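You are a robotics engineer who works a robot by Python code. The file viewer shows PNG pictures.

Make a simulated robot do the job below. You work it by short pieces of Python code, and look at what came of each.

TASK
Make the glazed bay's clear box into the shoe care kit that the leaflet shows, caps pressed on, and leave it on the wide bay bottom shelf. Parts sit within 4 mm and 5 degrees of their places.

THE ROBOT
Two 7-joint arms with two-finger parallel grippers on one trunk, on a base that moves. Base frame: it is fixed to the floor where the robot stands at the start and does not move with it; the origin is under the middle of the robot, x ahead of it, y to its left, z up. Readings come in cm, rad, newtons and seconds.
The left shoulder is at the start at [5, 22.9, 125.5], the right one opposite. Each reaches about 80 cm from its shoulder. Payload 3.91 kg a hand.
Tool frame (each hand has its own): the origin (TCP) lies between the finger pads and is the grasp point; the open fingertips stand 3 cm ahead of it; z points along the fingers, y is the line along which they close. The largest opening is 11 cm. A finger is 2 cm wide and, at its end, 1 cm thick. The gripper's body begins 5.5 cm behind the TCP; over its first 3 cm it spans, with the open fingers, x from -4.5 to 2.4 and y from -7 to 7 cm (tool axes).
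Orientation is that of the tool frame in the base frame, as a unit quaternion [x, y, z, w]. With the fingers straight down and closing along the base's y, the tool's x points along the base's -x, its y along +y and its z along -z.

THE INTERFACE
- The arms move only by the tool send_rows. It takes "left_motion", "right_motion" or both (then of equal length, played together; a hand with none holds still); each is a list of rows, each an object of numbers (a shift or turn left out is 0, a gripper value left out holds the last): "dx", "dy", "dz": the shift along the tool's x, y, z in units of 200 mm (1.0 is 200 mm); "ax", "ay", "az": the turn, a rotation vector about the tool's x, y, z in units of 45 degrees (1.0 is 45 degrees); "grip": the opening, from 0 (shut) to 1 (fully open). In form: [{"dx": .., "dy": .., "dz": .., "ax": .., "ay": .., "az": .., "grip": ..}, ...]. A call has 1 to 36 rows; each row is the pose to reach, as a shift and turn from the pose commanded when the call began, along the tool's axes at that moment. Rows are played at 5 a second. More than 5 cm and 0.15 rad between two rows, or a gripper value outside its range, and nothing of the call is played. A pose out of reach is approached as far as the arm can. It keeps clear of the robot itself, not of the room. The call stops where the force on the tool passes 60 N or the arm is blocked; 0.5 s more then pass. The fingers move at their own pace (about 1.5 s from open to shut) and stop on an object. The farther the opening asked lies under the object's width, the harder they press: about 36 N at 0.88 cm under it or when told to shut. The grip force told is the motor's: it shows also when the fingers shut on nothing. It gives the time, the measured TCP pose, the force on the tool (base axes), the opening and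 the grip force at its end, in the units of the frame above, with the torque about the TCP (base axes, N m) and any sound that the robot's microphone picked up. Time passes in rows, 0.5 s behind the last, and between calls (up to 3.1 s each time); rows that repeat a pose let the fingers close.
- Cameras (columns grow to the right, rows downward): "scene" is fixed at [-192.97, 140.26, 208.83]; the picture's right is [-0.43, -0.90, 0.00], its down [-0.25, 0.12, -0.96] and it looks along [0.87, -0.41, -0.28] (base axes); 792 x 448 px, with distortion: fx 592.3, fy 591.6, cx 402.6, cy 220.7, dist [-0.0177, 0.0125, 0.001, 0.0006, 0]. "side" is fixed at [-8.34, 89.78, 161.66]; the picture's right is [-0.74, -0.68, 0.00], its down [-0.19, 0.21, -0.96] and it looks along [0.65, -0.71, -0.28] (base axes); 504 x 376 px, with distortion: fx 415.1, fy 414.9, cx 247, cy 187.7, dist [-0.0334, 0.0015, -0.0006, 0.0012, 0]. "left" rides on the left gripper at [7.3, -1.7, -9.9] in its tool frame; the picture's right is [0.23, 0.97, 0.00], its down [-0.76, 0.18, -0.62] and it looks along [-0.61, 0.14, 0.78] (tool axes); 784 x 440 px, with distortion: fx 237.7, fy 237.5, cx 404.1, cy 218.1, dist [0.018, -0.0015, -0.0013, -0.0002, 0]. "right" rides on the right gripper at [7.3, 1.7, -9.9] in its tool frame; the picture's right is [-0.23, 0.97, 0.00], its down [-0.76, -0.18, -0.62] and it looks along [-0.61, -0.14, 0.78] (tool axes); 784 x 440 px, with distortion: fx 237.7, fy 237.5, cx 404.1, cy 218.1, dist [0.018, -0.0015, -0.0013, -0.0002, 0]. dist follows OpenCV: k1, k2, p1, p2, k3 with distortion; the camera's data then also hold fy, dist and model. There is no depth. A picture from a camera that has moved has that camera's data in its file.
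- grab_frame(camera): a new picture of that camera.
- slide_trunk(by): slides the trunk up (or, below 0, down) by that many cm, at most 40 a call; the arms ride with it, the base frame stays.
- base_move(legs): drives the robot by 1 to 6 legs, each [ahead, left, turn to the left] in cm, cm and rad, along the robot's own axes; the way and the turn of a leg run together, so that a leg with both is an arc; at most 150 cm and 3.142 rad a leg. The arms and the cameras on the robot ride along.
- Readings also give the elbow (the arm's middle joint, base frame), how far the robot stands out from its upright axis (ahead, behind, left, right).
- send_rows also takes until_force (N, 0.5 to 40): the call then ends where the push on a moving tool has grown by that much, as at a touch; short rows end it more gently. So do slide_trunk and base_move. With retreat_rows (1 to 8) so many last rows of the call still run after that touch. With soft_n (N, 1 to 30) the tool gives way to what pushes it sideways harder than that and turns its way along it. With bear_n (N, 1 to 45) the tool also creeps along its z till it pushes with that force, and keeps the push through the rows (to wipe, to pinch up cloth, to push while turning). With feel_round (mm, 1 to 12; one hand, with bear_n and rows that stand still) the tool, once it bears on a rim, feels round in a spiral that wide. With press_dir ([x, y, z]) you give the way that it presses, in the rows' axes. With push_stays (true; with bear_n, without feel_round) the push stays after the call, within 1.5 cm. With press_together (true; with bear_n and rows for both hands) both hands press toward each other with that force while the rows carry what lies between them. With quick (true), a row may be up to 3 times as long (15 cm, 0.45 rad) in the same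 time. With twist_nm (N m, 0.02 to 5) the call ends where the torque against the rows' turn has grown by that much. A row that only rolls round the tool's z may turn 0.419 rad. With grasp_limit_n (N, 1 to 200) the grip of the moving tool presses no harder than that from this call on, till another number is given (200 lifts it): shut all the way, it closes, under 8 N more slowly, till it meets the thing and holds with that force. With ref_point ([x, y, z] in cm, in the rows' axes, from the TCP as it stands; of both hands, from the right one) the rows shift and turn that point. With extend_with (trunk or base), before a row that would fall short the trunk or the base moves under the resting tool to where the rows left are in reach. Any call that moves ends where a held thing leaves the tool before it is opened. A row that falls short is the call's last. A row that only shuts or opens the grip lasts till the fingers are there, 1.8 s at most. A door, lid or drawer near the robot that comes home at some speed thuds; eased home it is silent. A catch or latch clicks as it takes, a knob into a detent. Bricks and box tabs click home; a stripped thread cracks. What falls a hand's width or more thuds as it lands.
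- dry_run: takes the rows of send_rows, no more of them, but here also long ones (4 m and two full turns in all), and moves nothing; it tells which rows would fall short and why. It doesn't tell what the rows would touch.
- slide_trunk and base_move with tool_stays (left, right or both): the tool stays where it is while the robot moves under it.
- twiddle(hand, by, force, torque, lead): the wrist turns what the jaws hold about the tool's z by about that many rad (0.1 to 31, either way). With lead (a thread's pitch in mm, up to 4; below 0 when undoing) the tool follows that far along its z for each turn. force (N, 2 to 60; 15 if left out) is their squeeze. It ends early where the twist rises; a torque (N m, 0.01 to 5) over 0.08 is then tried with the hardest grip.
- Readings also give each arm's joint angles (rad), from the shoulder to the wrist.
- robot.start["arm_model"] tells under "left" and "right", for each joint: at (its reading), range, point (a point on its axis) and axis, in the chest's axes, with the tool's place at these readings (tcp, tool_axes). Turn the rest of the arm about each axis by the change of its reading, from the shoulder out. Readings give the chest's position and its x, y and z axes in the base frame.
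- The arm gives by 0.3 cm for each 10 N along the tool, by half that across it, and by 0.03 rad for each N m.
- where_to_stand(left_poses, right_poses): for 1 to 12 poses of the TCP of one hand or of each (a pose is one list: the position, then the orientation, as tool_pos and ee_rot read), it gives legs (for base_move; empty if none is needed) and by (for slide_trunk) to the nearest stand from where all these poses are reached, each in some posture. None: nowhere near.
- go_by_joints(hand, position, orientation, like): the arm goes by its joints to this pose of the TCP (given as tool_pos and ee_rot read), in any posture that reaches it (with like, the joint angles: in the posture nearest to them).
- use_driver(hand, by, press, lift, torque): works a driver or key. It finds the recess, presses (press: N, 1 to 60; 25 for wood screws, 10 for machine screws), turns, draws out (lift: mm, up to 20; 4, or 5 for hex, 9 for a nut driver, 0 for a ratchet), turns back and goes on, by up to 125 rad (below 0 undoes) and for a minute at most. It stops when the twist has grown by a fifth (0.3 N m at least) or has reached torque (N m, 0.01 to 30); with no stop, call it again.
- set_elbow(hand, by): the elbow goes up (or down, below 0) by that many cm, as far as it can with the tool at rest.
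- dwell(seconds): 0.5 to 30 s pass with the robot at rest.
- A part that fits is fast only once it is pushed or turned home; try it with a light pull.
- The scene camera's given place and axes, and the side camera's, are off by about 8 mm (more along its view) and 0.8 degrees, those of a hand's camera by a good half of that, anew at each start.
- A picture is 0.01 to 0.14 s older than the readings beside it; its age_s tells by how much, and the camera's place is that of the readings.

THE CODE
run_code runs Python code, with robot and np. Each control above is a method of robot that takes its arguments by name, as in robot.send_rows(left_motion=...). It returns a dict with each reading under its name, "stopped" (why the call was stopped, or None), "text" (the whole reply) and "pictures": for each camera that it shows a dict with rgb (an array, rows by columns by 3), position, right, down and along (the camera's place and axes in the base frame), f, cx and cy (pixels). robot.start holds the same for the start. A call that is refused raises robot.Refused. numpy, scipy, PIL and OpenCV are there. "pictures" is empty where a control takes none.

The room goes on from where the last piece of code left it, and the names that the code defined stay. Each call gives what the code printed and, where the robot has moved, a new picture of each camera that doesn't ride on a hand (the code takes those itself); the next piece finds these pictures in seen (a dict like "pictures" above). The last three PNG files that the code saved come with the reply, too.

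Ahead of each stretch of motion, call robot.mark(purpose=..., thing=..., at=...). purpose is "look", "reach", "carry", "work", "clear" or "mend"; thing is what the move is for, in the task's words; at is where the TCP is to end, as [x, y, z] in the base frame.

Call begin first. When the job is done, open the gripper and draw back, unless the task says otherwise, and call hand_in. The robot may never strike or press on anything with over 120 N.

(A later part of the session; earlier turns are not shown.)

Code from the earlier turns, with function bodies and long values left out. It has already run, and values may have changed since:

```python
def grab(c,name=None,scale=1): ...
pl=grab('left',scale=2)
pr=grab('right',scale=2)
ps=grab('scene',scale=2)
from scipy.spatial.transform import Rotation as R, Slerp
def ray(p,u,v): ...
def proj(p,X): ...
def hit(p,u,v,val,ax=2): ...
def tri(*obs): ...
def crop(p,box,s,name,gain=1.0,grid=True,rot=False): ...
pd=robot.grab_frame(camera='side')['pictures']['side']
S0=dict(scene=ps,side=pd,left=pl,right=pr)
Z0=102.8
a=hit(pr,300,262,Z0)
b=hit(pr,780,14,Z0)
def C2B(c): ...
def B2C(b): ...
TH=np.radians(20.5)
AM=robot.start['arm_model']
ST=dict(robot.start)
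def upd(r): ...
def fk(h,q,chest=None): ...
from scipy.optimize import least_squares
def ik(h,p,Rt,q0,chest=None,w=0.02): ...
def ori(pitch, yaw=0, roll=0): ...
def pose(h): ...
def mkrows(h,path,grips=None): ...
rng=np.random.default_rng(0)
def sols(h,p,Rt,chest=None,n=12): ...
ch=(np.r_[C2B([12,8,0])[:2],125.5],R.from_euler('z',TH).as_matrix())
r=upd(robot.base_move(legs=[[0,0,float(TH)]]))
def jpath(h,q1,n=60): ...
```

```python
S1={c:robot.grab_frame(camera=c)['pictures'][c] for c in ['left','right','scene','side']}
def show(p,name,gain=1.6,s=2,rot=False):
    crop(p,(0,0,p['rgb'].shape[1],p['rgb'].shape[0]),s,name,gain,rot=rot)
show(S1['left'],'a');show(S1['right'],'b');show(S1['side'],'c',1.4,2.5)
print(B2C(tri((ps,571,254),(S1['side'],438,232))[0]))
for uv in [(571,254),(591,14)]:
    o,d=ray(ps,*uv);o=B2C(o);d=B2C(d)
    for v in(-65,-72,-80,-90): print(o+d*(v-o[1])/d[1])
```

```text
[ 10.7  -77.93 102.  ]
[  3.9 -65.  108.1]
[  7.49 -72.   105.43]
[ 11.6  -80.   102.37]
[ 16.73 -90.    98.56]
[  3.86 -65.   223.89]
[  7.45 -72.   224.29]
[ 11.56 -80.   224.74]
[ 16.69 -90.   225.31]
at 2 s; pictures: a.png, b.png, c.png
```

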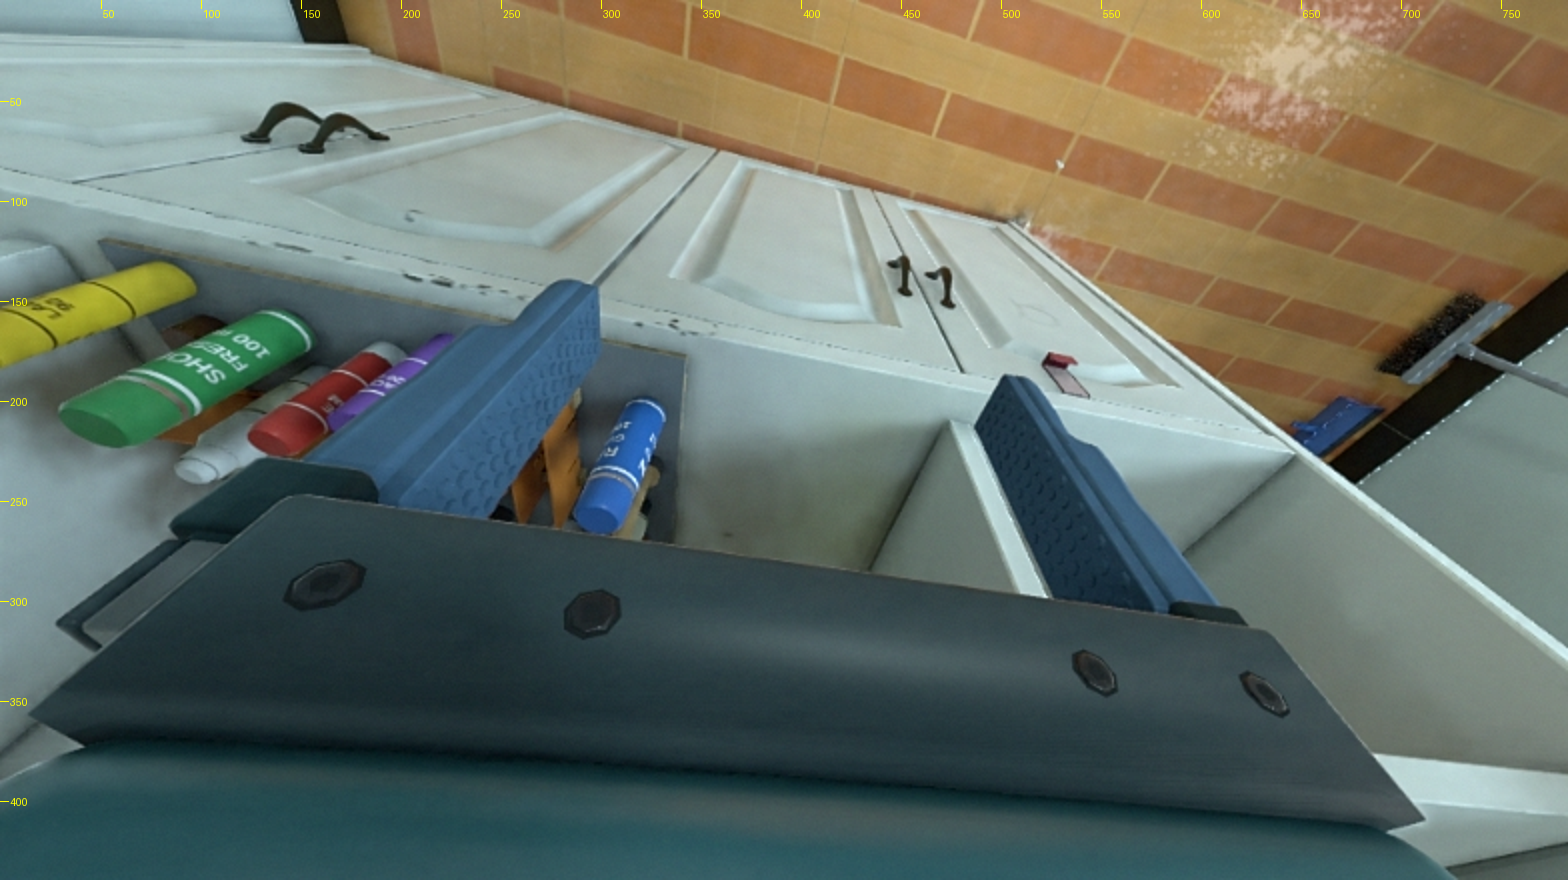

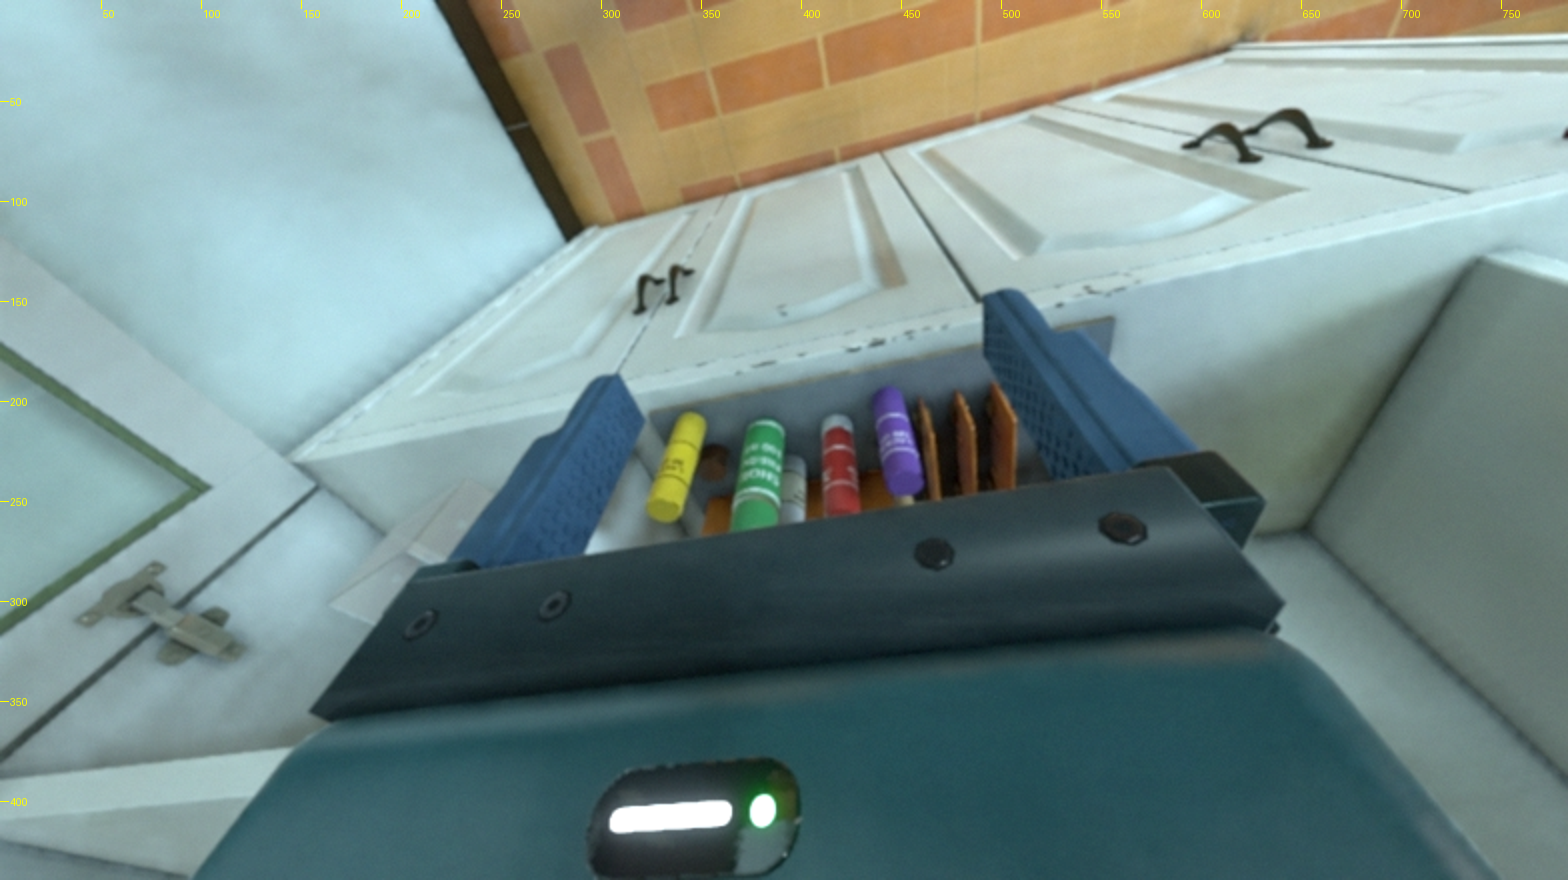

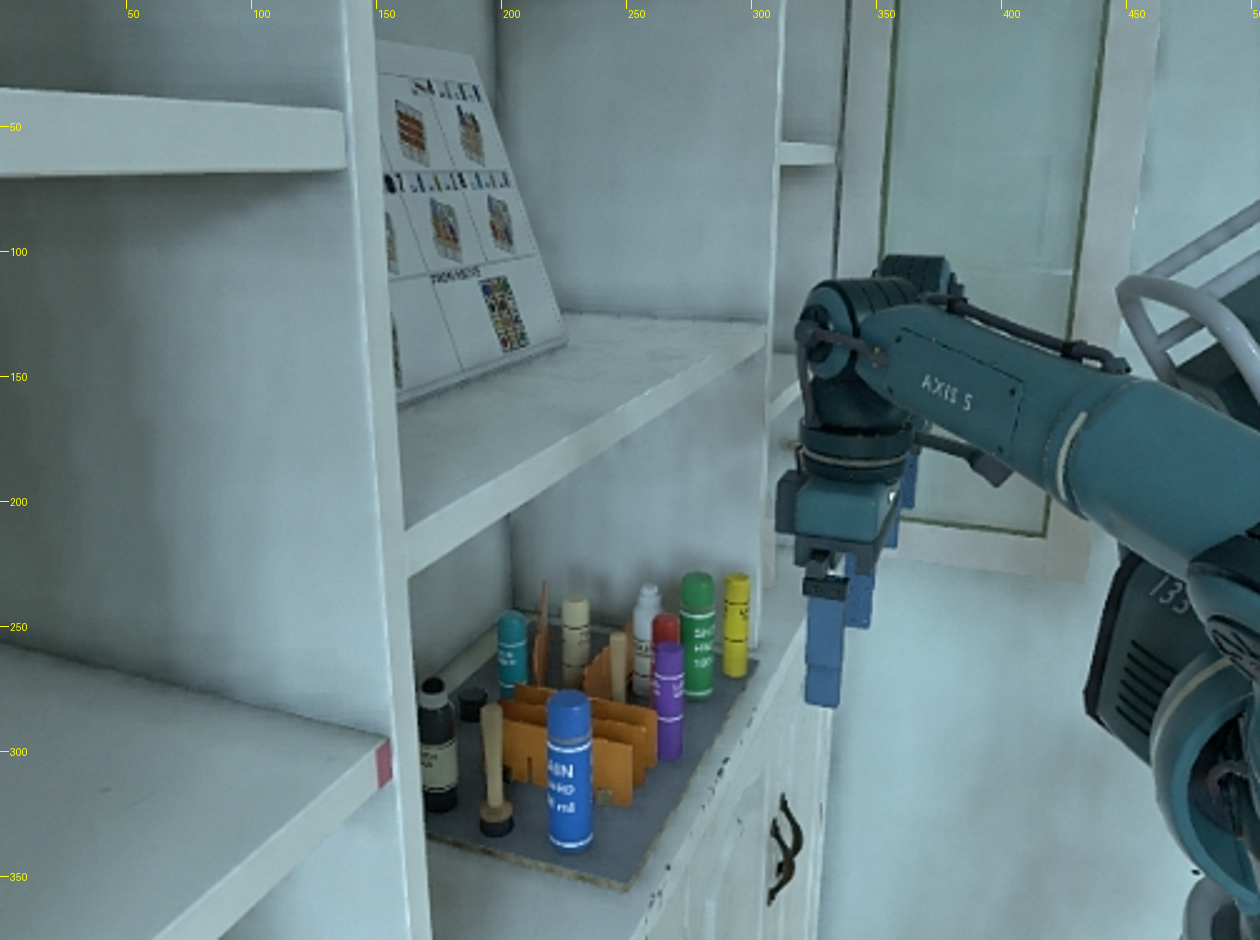

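```python
sols('left',C2B([58,6,160]),ori(0),n=20)
print()
sols('left',C2B([58,6,158]),ori(10,0,180),n=12)
```

```text
[ 2.3   0.29 -1.47  1.29 -2.32  1.22  1.09] elbow [ 27.54  29.91 145.83]
[ 2.2   0.27 -1.3   1.29  0.7  -1.3  -2.13] elbow [ 29.42  29.39 143.74]
[ 1.69 -0.37 -0.06  1.29  2.78  1.45  0.16] elbow [ 33.52  11.46 130.94]
[ 2.4   0.3  -1.63  1.29 -2.22  1.15  1.16] elbow [ 25.63  29.97 147.73]
[ 1.7  -0.33 -0.12  1.29  2.83  1.46  0.21] elbow [ 33.92  12.63 131.11]
[ 1.91  0.11 -0.78  1.29 -2.83  1.46  0.7 ] elbow [ 33.92  24.72 137.03]
[ 2.27  0.29 -1.41  1.29 -2.36  1.25  1.06] elbow [ 28.2   29.78 145.12]
[ 2.47  0.29 -1.74  1.29  0.99 -1.09 -1.94] elbow [ 24.21  29.75 149.02]
[ 1.69 -0.37 -0.06  1.29  2.78  1.45  0.16] elbow [ 33.52  11.46 130.94]
[ 2.53  0.28 -1.84  1.29 -2.09  1.04  1.24] elbow [ 22.97  29.41 150.07]

[ 1.74 -0.37 -0.04  1.22 -0.33 -1.6   0.16] elbow [ 33.22  11.5  132.38]
[ 1.74 -0.37 -0.04  1.22 -0.33 -1.6   0.16] elbow [ 33.22  11.5  132.38]
[ 1.77 -0.21 -0.27  1.22 -0.1  -1.64  0.32] elbow [ 34.35  15.74 133.29]
[ 1.75 -0.28 -0.18  1.22 -0.19 -1.63  0.26] elbow [ 34.01  14.05 132.82]
[ 1.95  0.1  -0.8   1.22  0.46 -1.57  0.69] elbow [ 33.36  24.51 138.36]
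at 2 s; pictures: none, as the robot has not moved
```

```python
pL,RL=C2B([58,8,160]),ori(0,0)
qL,e=ik('left',pL,RL,np.array([2.0,0.2,-1.0,1.29,0.5,-1.4,-2.2]));print(qL,e)
for p_,R_,pts in jpath('left',qL,12): print(B2C(p_),B2C(R_.as_matrix()[:,2]),'elbow',B2C(pts[3]),'wrist',B2C(pts[5]))
def interp(p0,R0,p1,R1,n,rv=None):
    if rv is None: rv=(R0.inv()*R1).as_rotvec()
    return [(p0+(p1-p0)*s,R0*R.from_rotvec(rv*s)) for s in np.linspace(0,1,n+1)[1:]]
p0,R0=pose('left')
rv=(R0.inv()*RL).as_rotvec();print(rv)
for rv_ in (rv,rv-rv/np.linalg.norm(rv)*2*np.pi):
    path=interp(p0,R0,pL,RL,24,rv_)
    print(B2C(path[12][1].as_matrix()[:,2]))
    rows=mkrows('left',path)
    for i,r_ in enumerate(rows):
        a=rv_*(i+1)/24/(np.pi/4); r_.update(ax=a[0],ay=a[1],az=a[2])
    print(robot.dry_run(left_motion=rows)['text'])
```

```text
[ 2.02  0.26 -1.01  1.32  0.52 -1.4  -2.3 ] 3.0851369592150047e-06
[ 33.88  24.36 132.48] [ 0. -0. -1.] elbow [ 12.4   44.78 146.28] wrist [ 33.86  24.38 151.48]
[ 35.81  31.7  134.94] [ 0.21 -0.06 -0.98] elbow [  8.18  48.33 143.03] wrist [ 31.76  32.86 153.46]
[ 36.88  38.77 135.82] [ 0.39 -0.1  -0.92] elbow [  5.49  51.07 138.51] wrist [ 29.52  40.62 153.25]
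[ 38.04  44.67 135.03] [ 0.52 -0.12 -0.85] elbow [  4.7   52.92 133.35] wrist [ 28.2   46.97 151.12]
[ 40.14  48.64 133.09] [ 0.61 -0.14 -0.78] elbow [  5.9   53.8  128.29] wrist [ 28.55  51.31 147.91]
[ 43.59  50.22 131.  ] [ 0.67 -0.16 -0.72] elbow [  8.92  53.68 124.06] wrist [ 30.78  53.24 144.7 ]
[ 48.24  49.23 129.82] [ 0.72 -0.18 -0.67] elbow [ 13.34  52.55 121.28] wrist [ 34.55  52.56 142.58]
[ 53.43  45.83 130.43] [ 0.76 -0.18 -0.62] elbow [ 18.51  50.45 120.35] wrist [ 39.01  49.29 142.31]
[ 58.24  40.41 133.24] [ 0.8  -0.17 -0.57] elbow [ 23.7   47.45 121.43] wrist [ 43.03  43.67 144.14]
[ 61.73  33.45 138.19] [ 0.85 -0.14 -0.5 ] elbow [ 28.19  43.68 124.38] wrist [ 45.54  36.13 147.75]
[ 63.15  25.46 144.82] [ 0.91 -0.09 -0.39] elbow [ 31.33  39.25 128.83] wrist [ 45.78  27.25 152.31]
[ 61.97  16.88 152.39] [ 0.97 -0.04 -0.23] elbow [ 32.68  34.33 134.18] wrist [ 43.49  17.66 156.74]
[ 58.   8. 160.] [1. 0. 0.] elbow [ 32.05  29.07 139.72] wrist [ 39.     7.99 160.  ]
[-2.22  0.    2.22]
[ 0.57  0.7  -0.44]
left hand would fall short: row 5, 6, 7, 8, 9, 10, 11, 12, 13, 14, 15, 16, 17, 18, 19, 20, 21, 22, 23, 24 (row 5: joint 2, 6 at its end (1 is at the shoulder); short by 1.2 cm and 0.087 rad; another posture of the arm reaches the last pose; with extend_with the robot looks for a place from which the rows are in reach)
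[ 0.56 -0.7  -0.43]
left hand would fall short: row 19, 20, 21, 22, 23, 24 (row 19: joint 2, 7 at its end (1 is at the shoulder); short by 1.7 cm and 0.14 rad; another posture of the arm reaches the last pose; with extend_with the robot looks for a place from which the rows are in reach)
at 2 s; pictures: scene, side
```

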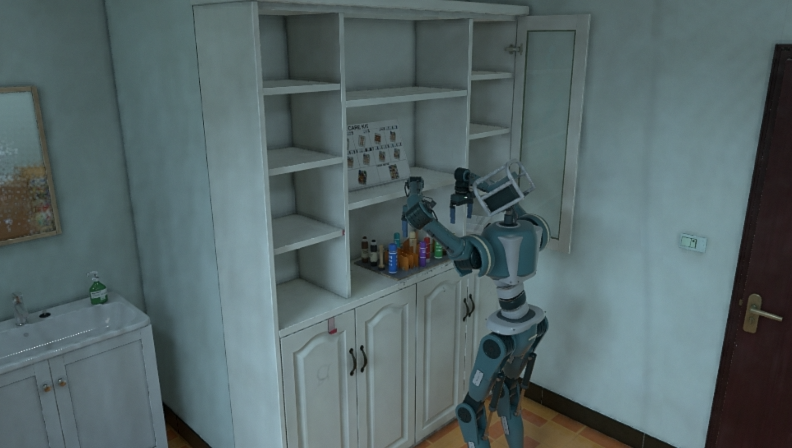

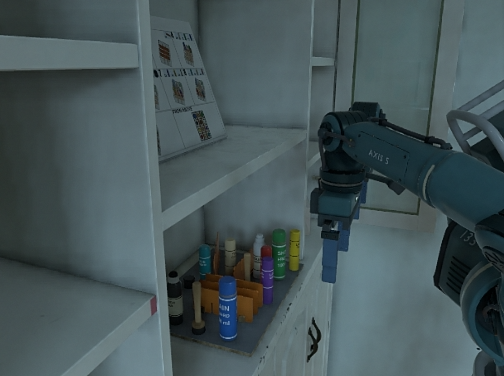

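```python
for c,pi,ya in [([44,22,146],15,0),([42,24,142],20,0),([44,26,150],5,0)]:
    p_,R_=C2B(c),ori(pi,ya)
    for like in ([2.0,0.8,-1.4,2.1,0.7,-1.4,-1.8],[1.5,1.0,-1.0,2.1,0.7,-1.4,-1.8]):
        q,e=ik('left',p_,R_,np.array(like))
        P=jpath('left',q,12)
        print(c,q,round(e,2),'max u',max(B2C(a+3*b.as_matrix()[:,2])[0] for a,b,_ in P),'max v',max(B2C(a)[1] for a,b,_ in P),'min z',min(a[2] for a,b,_ in P))
```

```text
[44, 22, 146] [ 2.17  0.99 -1.24  2.15  1.11 -1.54 -2.05] 0.0 max u 47.41568607311954 max v 41.94494570633115 min z 131.58871025121002
[44, 22, 146] [ 1.89  0.9  -0.9   2.15  1.01 -1.71 -2.14] 0.0 max u 47.52122115390417 max v 42.094722672065004 min z 131.4194773125659
[42, 24, 142] [ 2.15  1.11 -1.23  2.25  1.21 -1.55 -2.04] 0.0 max u 44.92694502704085 max v 40.99977204687898 min z 131.06617725414344
[42, 24, 142] [ 1.83  1.02 -0.85  2.25  1.12 -1.72 -2.12] 0.0 max u 44.94106199166946 max v 40.985349634693605 min z 130.9404979589873
[44, 26, 150] [ 2.18  1.11 -1.21  2.13  1.03 -1.4  -2.14] 0.0 max u 47.67738314081241 max v 43.308525845530085 min z 132.4768880558112
[44, 26, 150] [ 1.88  1.02 -0.84  2.13  0.94 -1.55 -2.24] 0.0 max u 47.688227567986 max v 43.17152327878214 min z 132.4768880558112
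at 2 s; pictures: none, as the robot has not moved
```

```python
def plan(h,wps,v=4.0,w=0.12,blend=0.35,nmin=2,ease=True,start=None):
    """wps: list of (pos base, Rotation). Smooth blended path sampled in rows."""
    p0,R0=start if start else pose(h)
    P=[p0]+[np.array(a,float) for a,b in wps];Rs=[R0]+[b for a,b in wps]
    L=[max(np.linalg.norm(P[i+1]-P[i])/v,(Rs[i].inv()*Rs[i+1]).magnitude()/w,1e-3) for i in range(len(wps))]
    T=np.r_[0,np.cumsum(L)];sl=Slerp(T,R.concatenate(Rs));P=np.array(P)
    def at(t):
        t=np.clip(t,0,T[-1]);return np.array([np.interp(t,T,P[:,k]) for k in range(3)]),sl(t)
    def sm(t):
        for i in range(1,len(T)-1):
            b=blend*min(L[i-1],L[i])
            if b>0 and abs(t-T[i])<b:
                s=(t-T[i]+b)/(2*b);a0,a1,a2=at(T[i]-b),at(T[i]),at(T[i]+b)
                p=(1-s)**2*a0[0]+2*s*(1-s)*a1[0]+s*s*a2[0]
                ra=a0[1]*R.from_rotvec((a0[1].inv()*a1[1]).as_rotvec()*s);rb=a1[1]*R.from_rotvec((a1[1].inv()*a2[1]).as_rotvec()*s)
                return p,ra*R.from_rotvec((ra.inv()*rb).as_rotvec()*s)
        return at(t)
    n=max(nmin,int(np.ceil(T[-1]+(1.6 if ease else 0))))
    wt=np.ones(n)
    if ease and n>=4: wt[0]=.5;wt[-1]=.3;wt[-2]=.7
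    ts=np.cumsum(wt)/wt.sum()*T[-1]
    return [sm(t) for t in ts],ts,T
def rep(r,h):
    p,Rr=pose(h);M=(R.from_euler('z',-TH)*Rr).as_matrix()
    print(h,'C',B2C(p),'pitch %.1f yaw %.1f'%(np.degrees(np.arcsin(-M[2,2])),np.degrees(np.arctan2(M[1,2],M[0,2]))),'ytilt %.1f'%np.degrees(np.arcsin(M[2,1])),'w',ST[h+'_width'],'gf',ST[h+'_grip_force'],'F',B2C(ST[h+'_force']),'T',B2C(ST[h+'_ft_torque']),'q',ST[h+'_joint angles'],'elb',B2C(ST[h+'_elbow']),'t',ST['t'],'stop',r.get('stopped'))
    ex=[l for l in r['text'].split('\n') if not l.startswith(('t:','left_','right_','trunk travel','robot x','stands out','chest'))]
    if ex: print('  >>',' | '.join(ex))
def go(h,wps,grip=None,gspan=(0,1),dry=False,v=4.0,w=0.12,blend=0.35,nmin=2,ease=True,hold=0,**kw):
    path,ts,T=plan(h,[(C2B(a),b) for a,b in wps],v,w,blend,nmin,ease)
    path=path+[path[-1]]*hold
    g=None
    if grip is not None:
        n=len(path);g=[grip/11 if (i+1)/n>=gspan[0] else None for i in range(n)]
    rows=mkrows(h,path,g)
    if dry:
        print(len(rows),robot.dry_run(**{h+'_motion':rows[:36]})['text']);return
    assert len(rows)<=36,len(rows)
    r=upd(robot.send_rows(**{h+'_motion':rows},**kw));rep(r,h);return r
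def mark(purpose,thing,c): robot.mark(purpose=purpose,thing=thing,at=[float(x) for x in C2B(c)])
def cam(c): return robot.grab_frame(camera=c)['pictures'][c]
mark('look','leaflet',[58,8,160])
r=upd(robot.go_by_joints(hand='left',position=list(map(float,C2B([44,22,146]))),orientation=list(map(float,ori(15).as_quat())),like=[2.17,0.99,-1.24,2.15,1.11,-1.54,-2.05]));rep(r,'left')
L2=cam('left')
go('left',[([58,8,160],ori(0))],dry=True)
show(L2,'a')
```

```text
left C [ 43.93  22.07 146.14] pitch 14.7 yaw -0.1 ytilt 0.0 w 11.0 gf 0.0 F [-0.42 -0.27  0.2 ] T [ 0.03 -0.03  0.  ] q [0.045, 2.34, 0.695, 2.143, 1.384, -0.911, -1.831] elb [  5.26  44.27 147.85] t 5.1 stop None
8 left hand would fall short: row 5, 6, 7, 8 (row 5: joint 2 at its end (1 is at the shoulder); short by 0.6 cm and 0.0 rad; another posture of the arm reaches the last pose; with extend_with the robot looks for a place from which the rows are in reach)
at 5 s; pictures: scene, side, a.png
```

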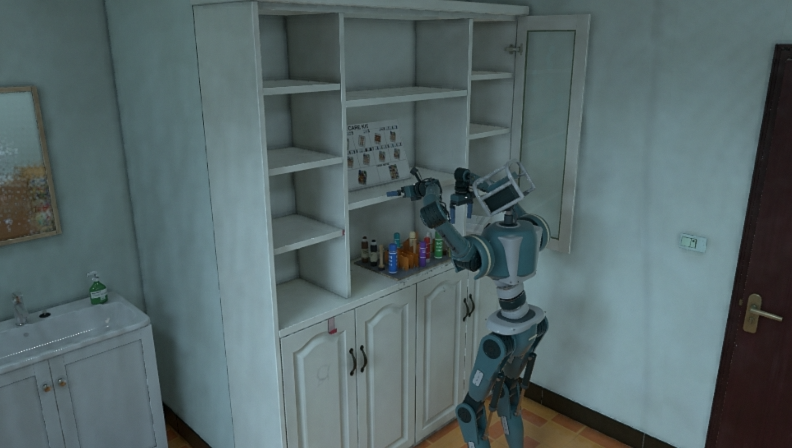

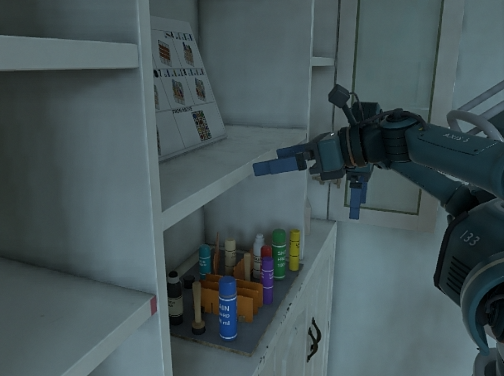

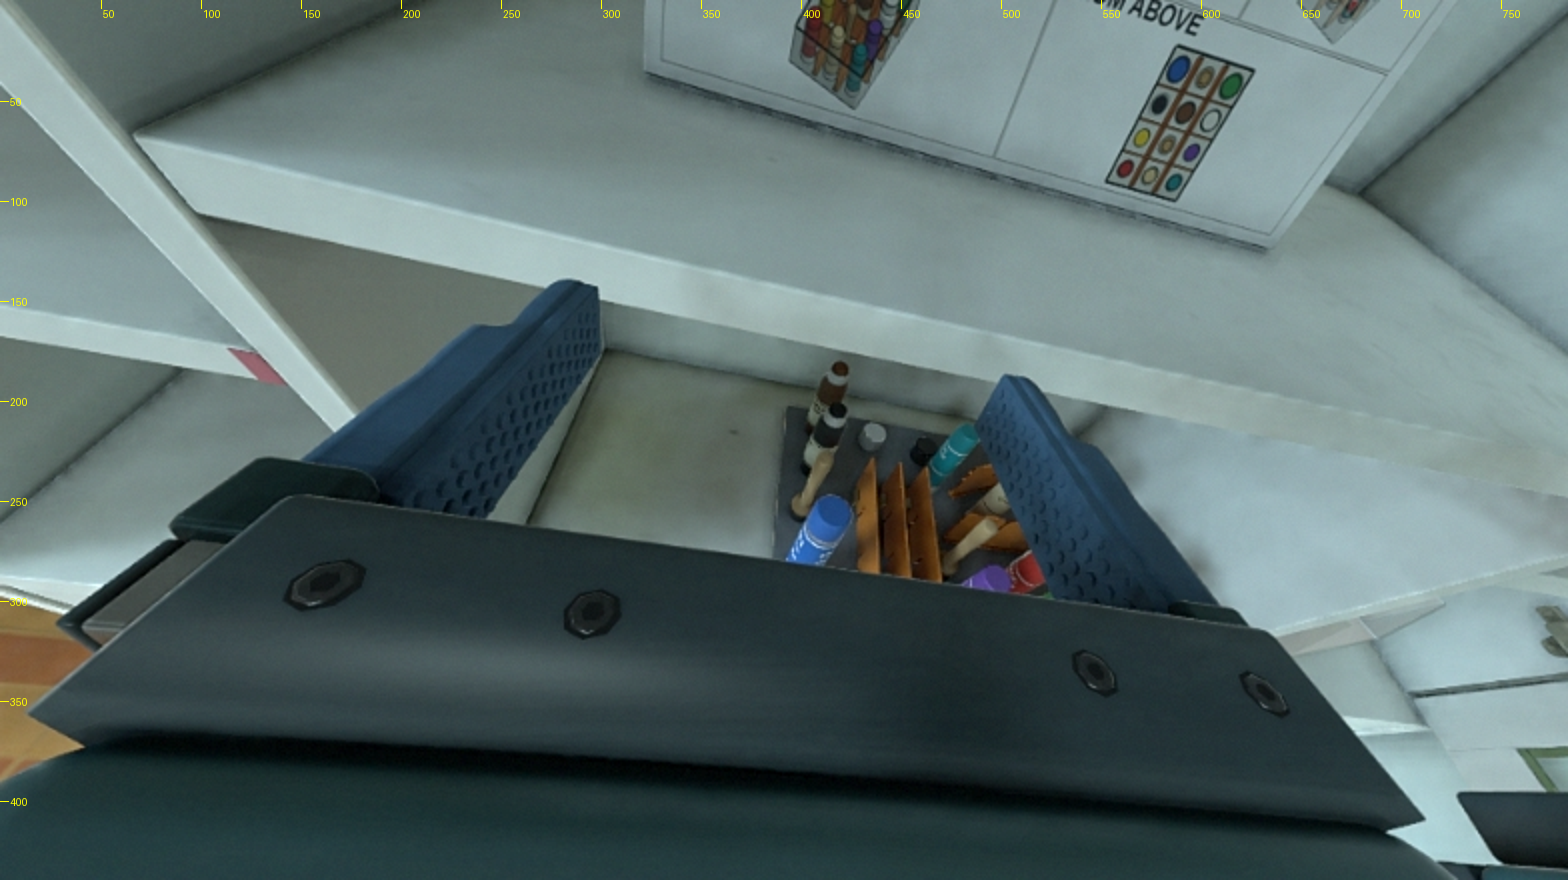

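```python
print(B2C(hit(L2,322,36,144)),B2C(hit(L2,633,124,144)),B2C(hit(L2,68,67,144)),B2C(hit(L2,784,210,144)))
print('BR',B2C(tri((L2,633,124),(ps,410,177),(pd,226,136))[0]))
CAMT={'left':(np.array([7.3,-1.7,-9.9]),),'right':(np.array([7.3,1.7,-9.9]),)}
def camrel(p,h):
    pp,Rr=pose(h);return Rr.inv().apply(p['position']-pp),Rr.inv().apply(np.array([p['right'],p['down'],p['along']]))
CR={'left':camrel(L2,'left'),'right':camrel(cam('right'),'right')}
def vcam(h,c,Rr):
    d=dict(L2);d['position']=C2B(c)+Rr.apply(CR[h][0]);d['right'],d['down'],d['along']=Rr.apply(CR[h][1]);return d
LF=np.array([[72.5,23,144],[72.5,-19.5,144],[84.4,-19.5,174],[84.4,23,174]])
for c,Rr in [([60,14,158],ori(-10,0)),([62,12,158],ori(-12,-5,-10)),([64,10,158],ori(-14,0,-10)),([64,10,158],ori(-14,0,10))]:
    print(c,proj(vcam('left',c,Rr),C2B(LF)).round().tolist(),B2C(vcam('left',c,Rr)['position']))
    go('left',[(c,Rr)],dry=True)
```

```text
[ 68.97  32.62 144.  ] [ 68.35  -9.44 144.  ] [ 52.43  44.44 144.  ] [ 55.87 -21.53 144.  ]
BR [ 69.82 -13.05 144.48]
[60, 14, 158] [[300.0, 252.0], [605.0, 299.0], [680.0, 63.0], [344.0, -48.0]] [ 48.99  15.63 163.53]
7 left hand would fall short: row 7 (row 7: joint 2 at its end (1 is at the shoulder); short by 1.3 cm and 0.017 rad; another posture of the arm reaches the last pose; with extend_with the robot looks for a place from which the rows are in reach)
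[62, 12, 158] [[229.0, 252.0], [542.0, 312.0], [616.0, 108.0], [319.0, -91.0]] [ 51.18  15.84 162.75]
8 left hand would fall short: row 7, 8 (row 7: joint 2 at its end (1 is at the shoulder); short by 1.7 cm and 0.035 rad; another posture of the arm reaches the last pose; with extend_with the robot looks for a place from which the rows are in reach)
[64, 10, 158] [[205.0, 260.0], [558.0, 344.0], [640.0, 115.0], [315.0, -84.0]] [ 52.73  12.88 162.36]
9 left hand would fall short: row 7, 8, 9 (row 7: joint 2 at its end (1 is at the shoulder); short by 3.6 cm and 0.07 rad; another posture of the arm reaches the last pose; with extend_with the robot looks for a place from which the rows are in reach)
[64, 10, 158] [[273.0, 296.0], [660.0, 309.0], [695.0, 4.0], [277.0, -26.0]] [ 52.59  10.33 162.91]
9 left hand would fall short: row 6, 7, 8, 9 (row 6: joint 2 at its end (1 is at the shoulder); short by 0.3 cm and 0.0 rad; another posture of the arm reaches the last pose; with extend_with the robot looks for a place from which the rows are in reach)
at 5 s; pictures: scene, side
```

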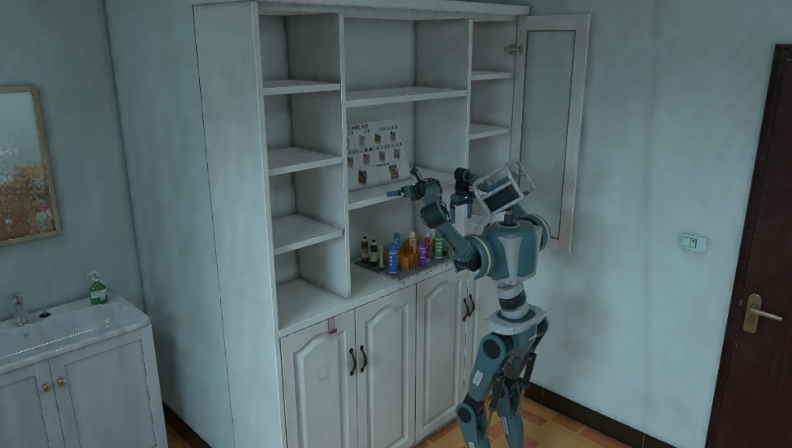

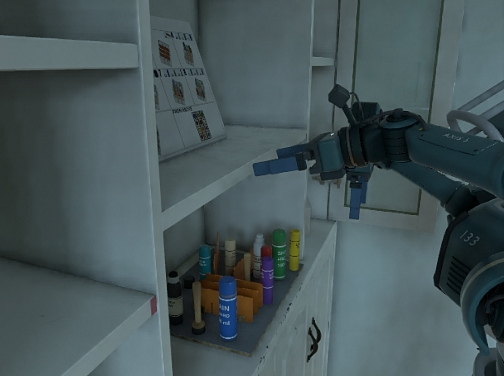

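```python
LF=np.array([[69,32.6,144],[68.5,-10,144],[80.5,-10,174],[81,32.6,174]])
c,Rr=[61,16,159],ori(-15,0,10)
print(proj(vcam('left',c,Rr),C2B(LF)).round().tolist())
go('left',[(c,Rr)],dry=True)
mark('look','leaflet',c)
go('left',[(c,Rr)])
L3=cam('left');show(L3,'a',1.3,2)
```

```text
[[236.0, 308.0], [634.0, 325.0], [661.0, 17.0], [242.0, -11.0]]
8 every row is in reach
left C [ 61.09  16.2  158.69] pitch -14.3 yaw -0.2 ytilt -9.7 w 11.0 gf 0.1 F [-0.38  0.99 -0.8 ] T [-0.03 -0.02  0.01] q [-0.895, 2.56, 1.524, 1.48, 0.499, -0.946, -2.012] elb [ 26.25  38.36 142.19] t 7.2 stop None
  >> left joints allow a turn about the tool's z of: [0.0, 0.0]
at 7 s; pictures: scene, side, a.png
```

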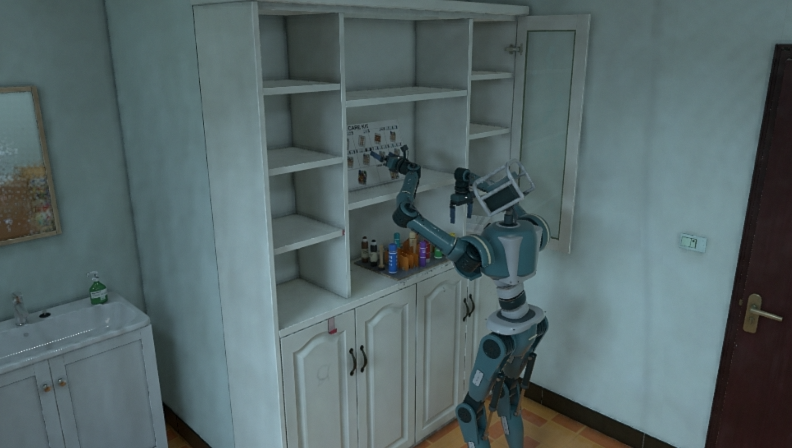

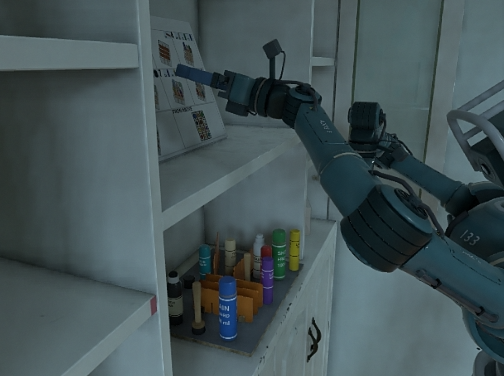

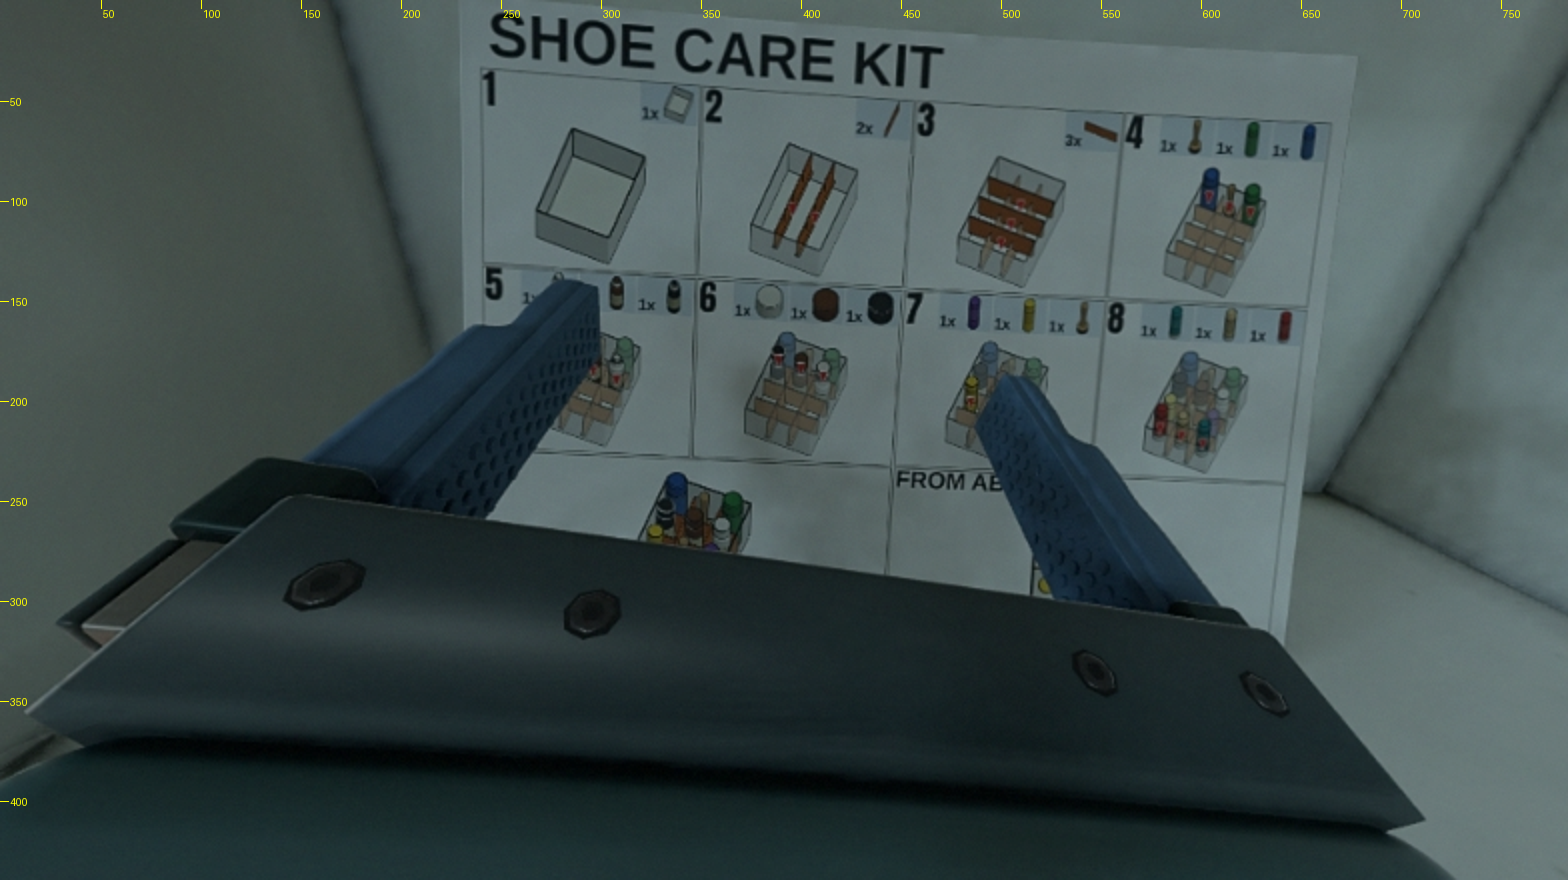

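```python
def camavg(c,n=4):
    ps_=[cam(c) for _ in range(n)];p=dict(ps_[0]);p['rgb']=np.mean([q['rgb'] for q in ps_],0).round().astype(np.uint8);return p
L3=camavg('left')
crop(L3,(235,30,460,240),6,'a',2.0,False)
crop(L3,(450,45,675,250),6,'b',2.0,False)
crop(L2,(380,0,650,115),5,'c',1.5,False)
```

```text
at 7 s; pictures: a.png, b.png, c.png
```

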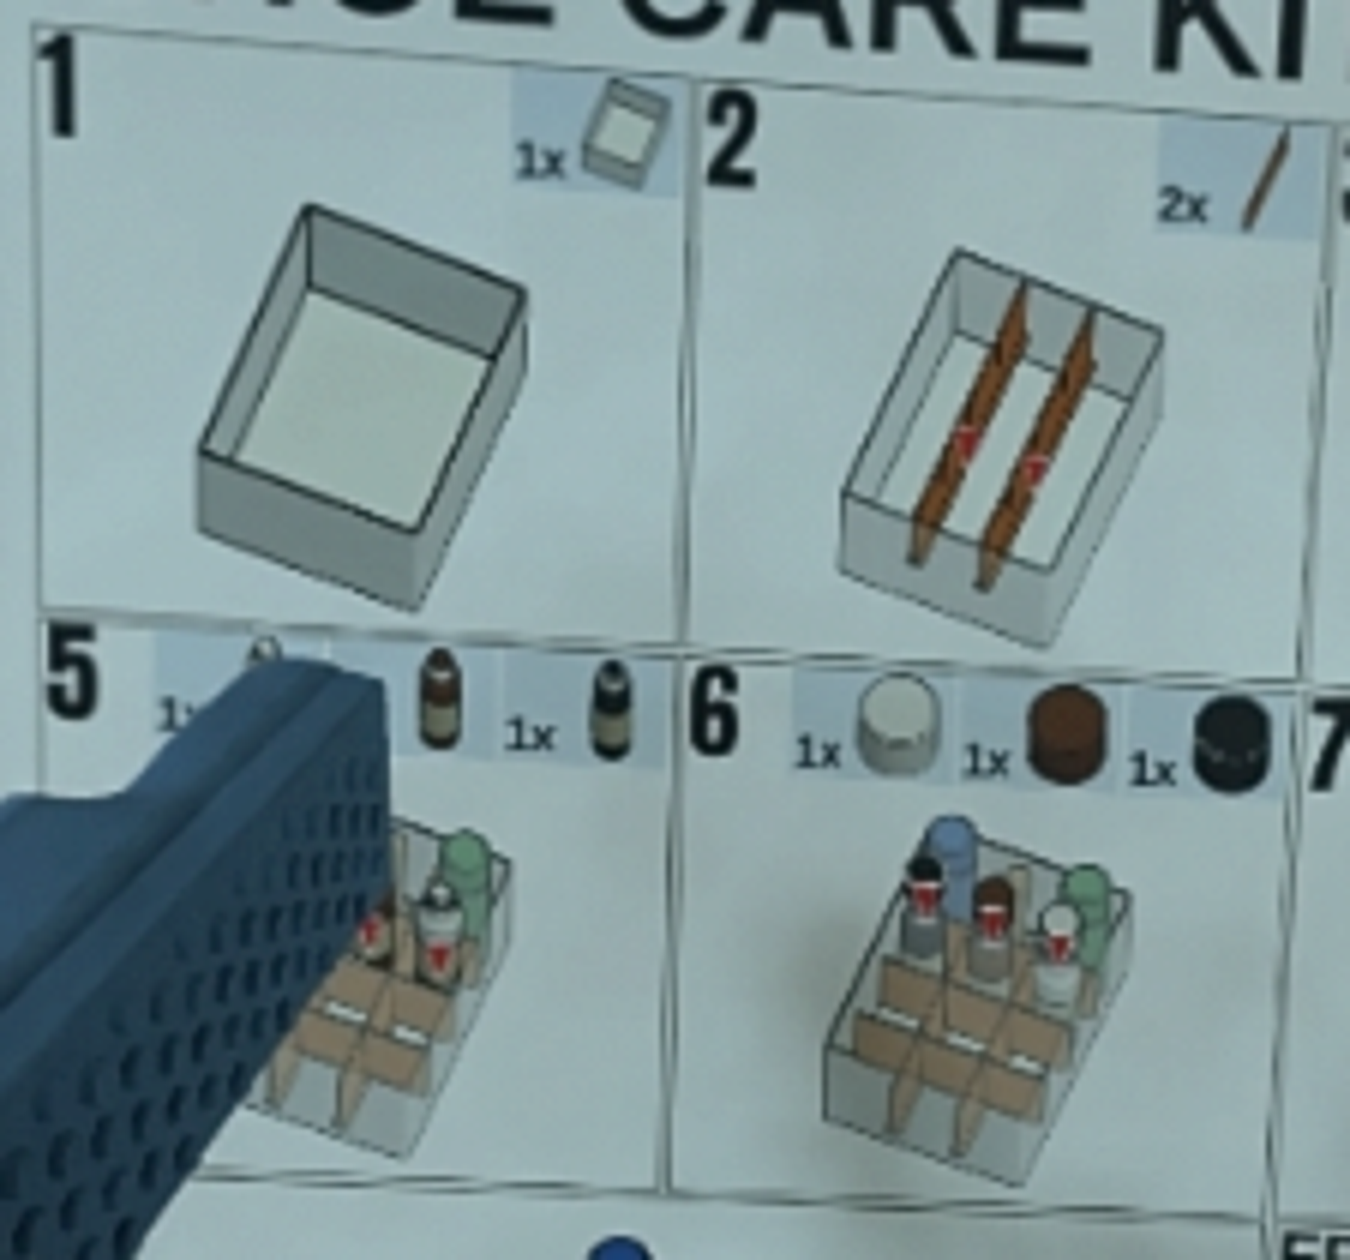

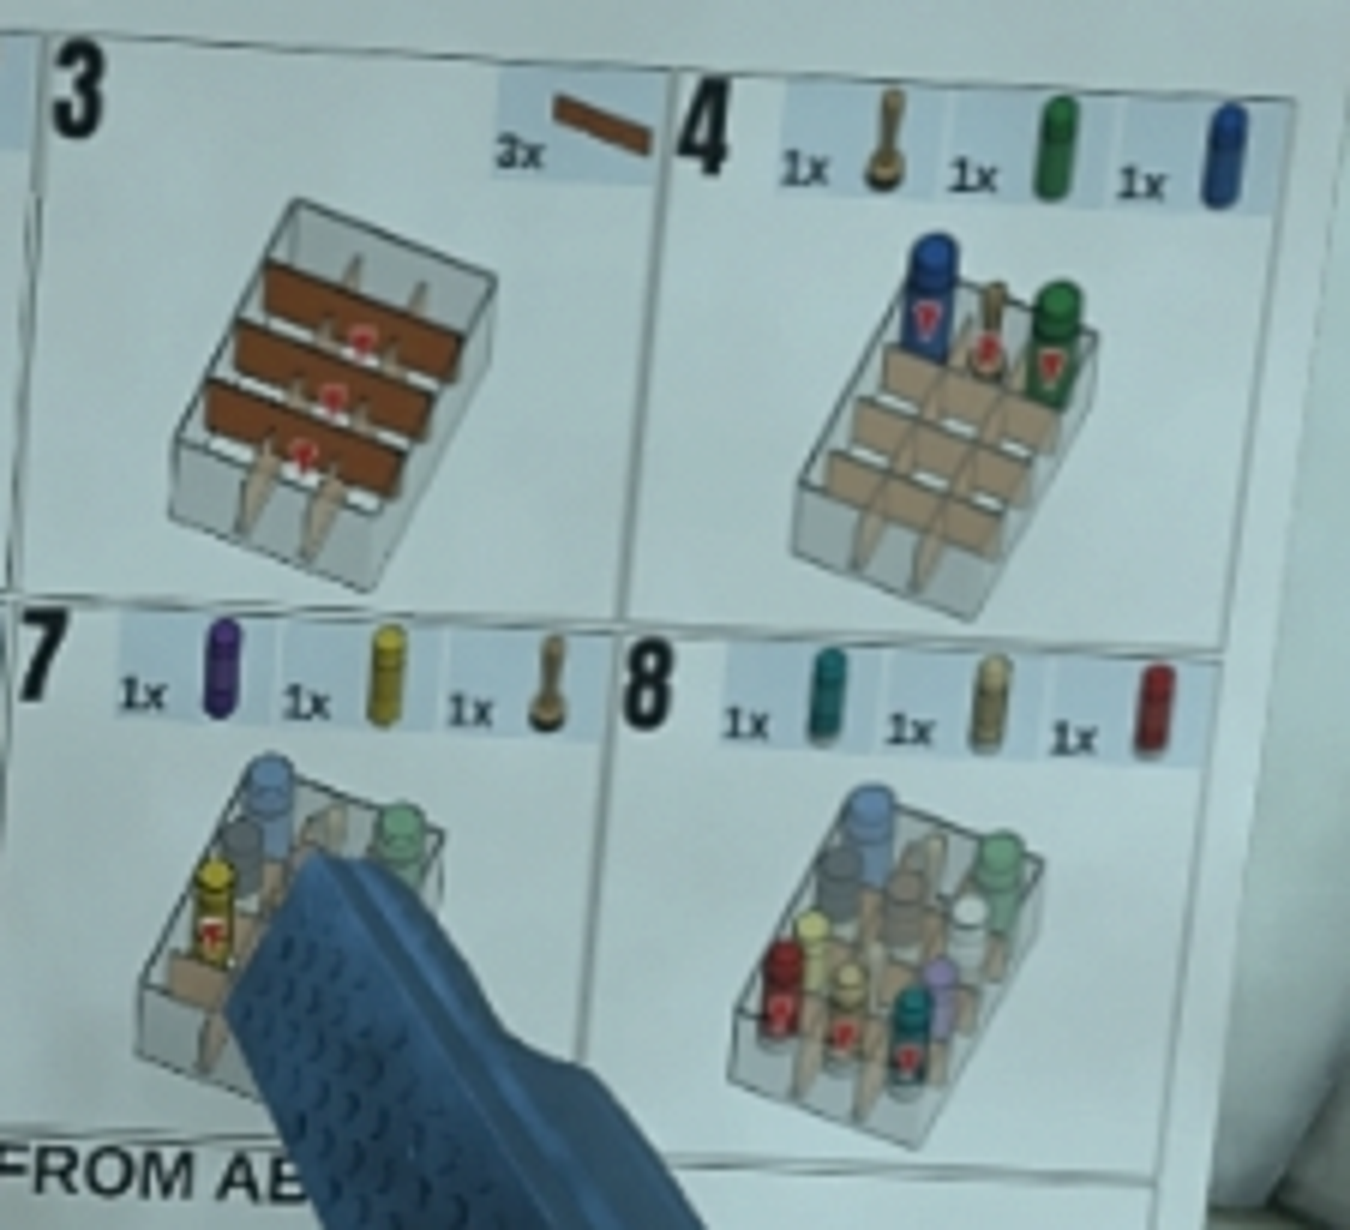

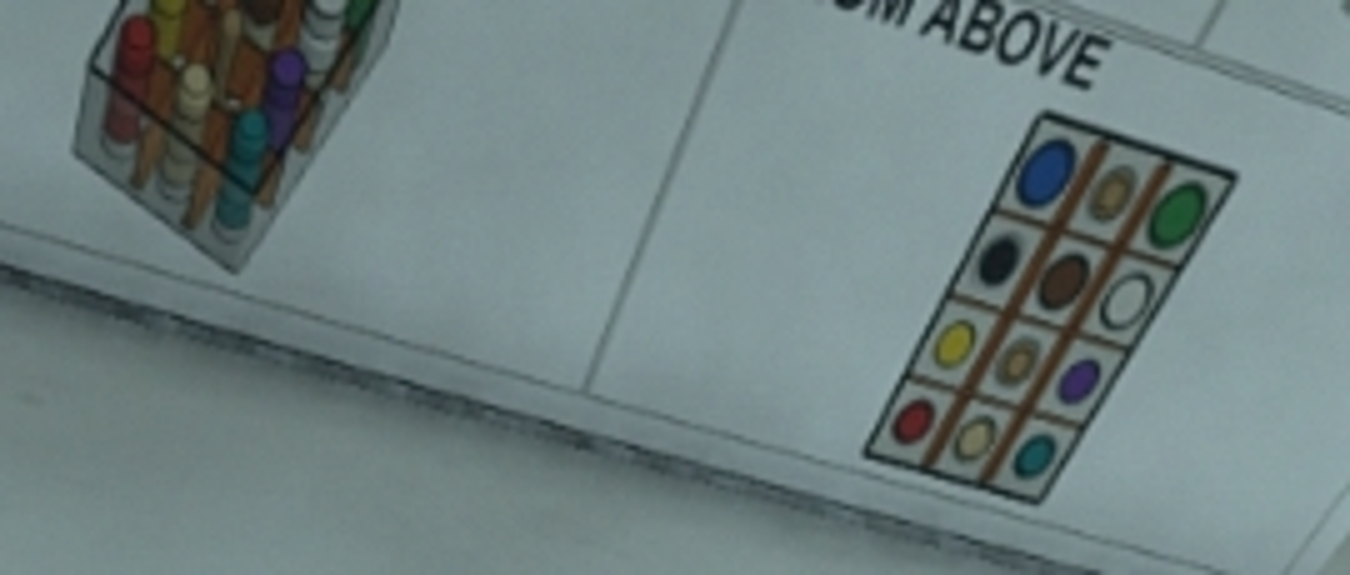

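```python
PIC=[]  # (hand, picture, tcp pos, tcp rot)
def snap(h,n=3):
    p=camavg(h,n);p['hand']=h;p['tcp']=pose(h);PIC.append(p);p['id']=len(PIC)-1;return p
for h,p,st in [('left',S0['left'],None),('right',S0['right'],None),('left',S1['left'],None),('right',S1['right'],None),('left',L2,None),('left',L3,None)]:
    p['hand']=h
    M=R.from_matrix(np.array([p['right'],p['down'],p['along']]).T)*R.from_matrix(CR[h][1].T).inv()
    p['tcp']=(p['position']-M.apply(CR[h][0]),M);PIC.append(p);p['id']=len(PIC)-1
mark('look','leaflet and parts on the mat',[47,14,128])
go('left',[([54,15,155],ori(8,-8,5))])
L4=snap('left')
go('left',[([45,15,148],ori(15,-5)),([46,13,128],ori(25,-5))],dry=True)
crop(L4,(220,0,700,230),3,'a',1.8,False)
```

```text
left C [ 53.97  14.73 155.01] pitch 7.4 yaw -7.5 ytilt -4.9 w 11.0 gf 0.1 F [-1.17 -0.84  0.6 ] T [0.01 0.01 0.03] q [-0.771, 2.463, 1.587, 1.648, 1.093, -1.127, -2.213] elb [ 22.78  40.58 143.6 ] t 8.8 stop None
  >> left joints allow a turn about the tool's z of: [0.873, -5.411]
10 every row is in reach
at 9 s; pictures: scene, side, a.png
```

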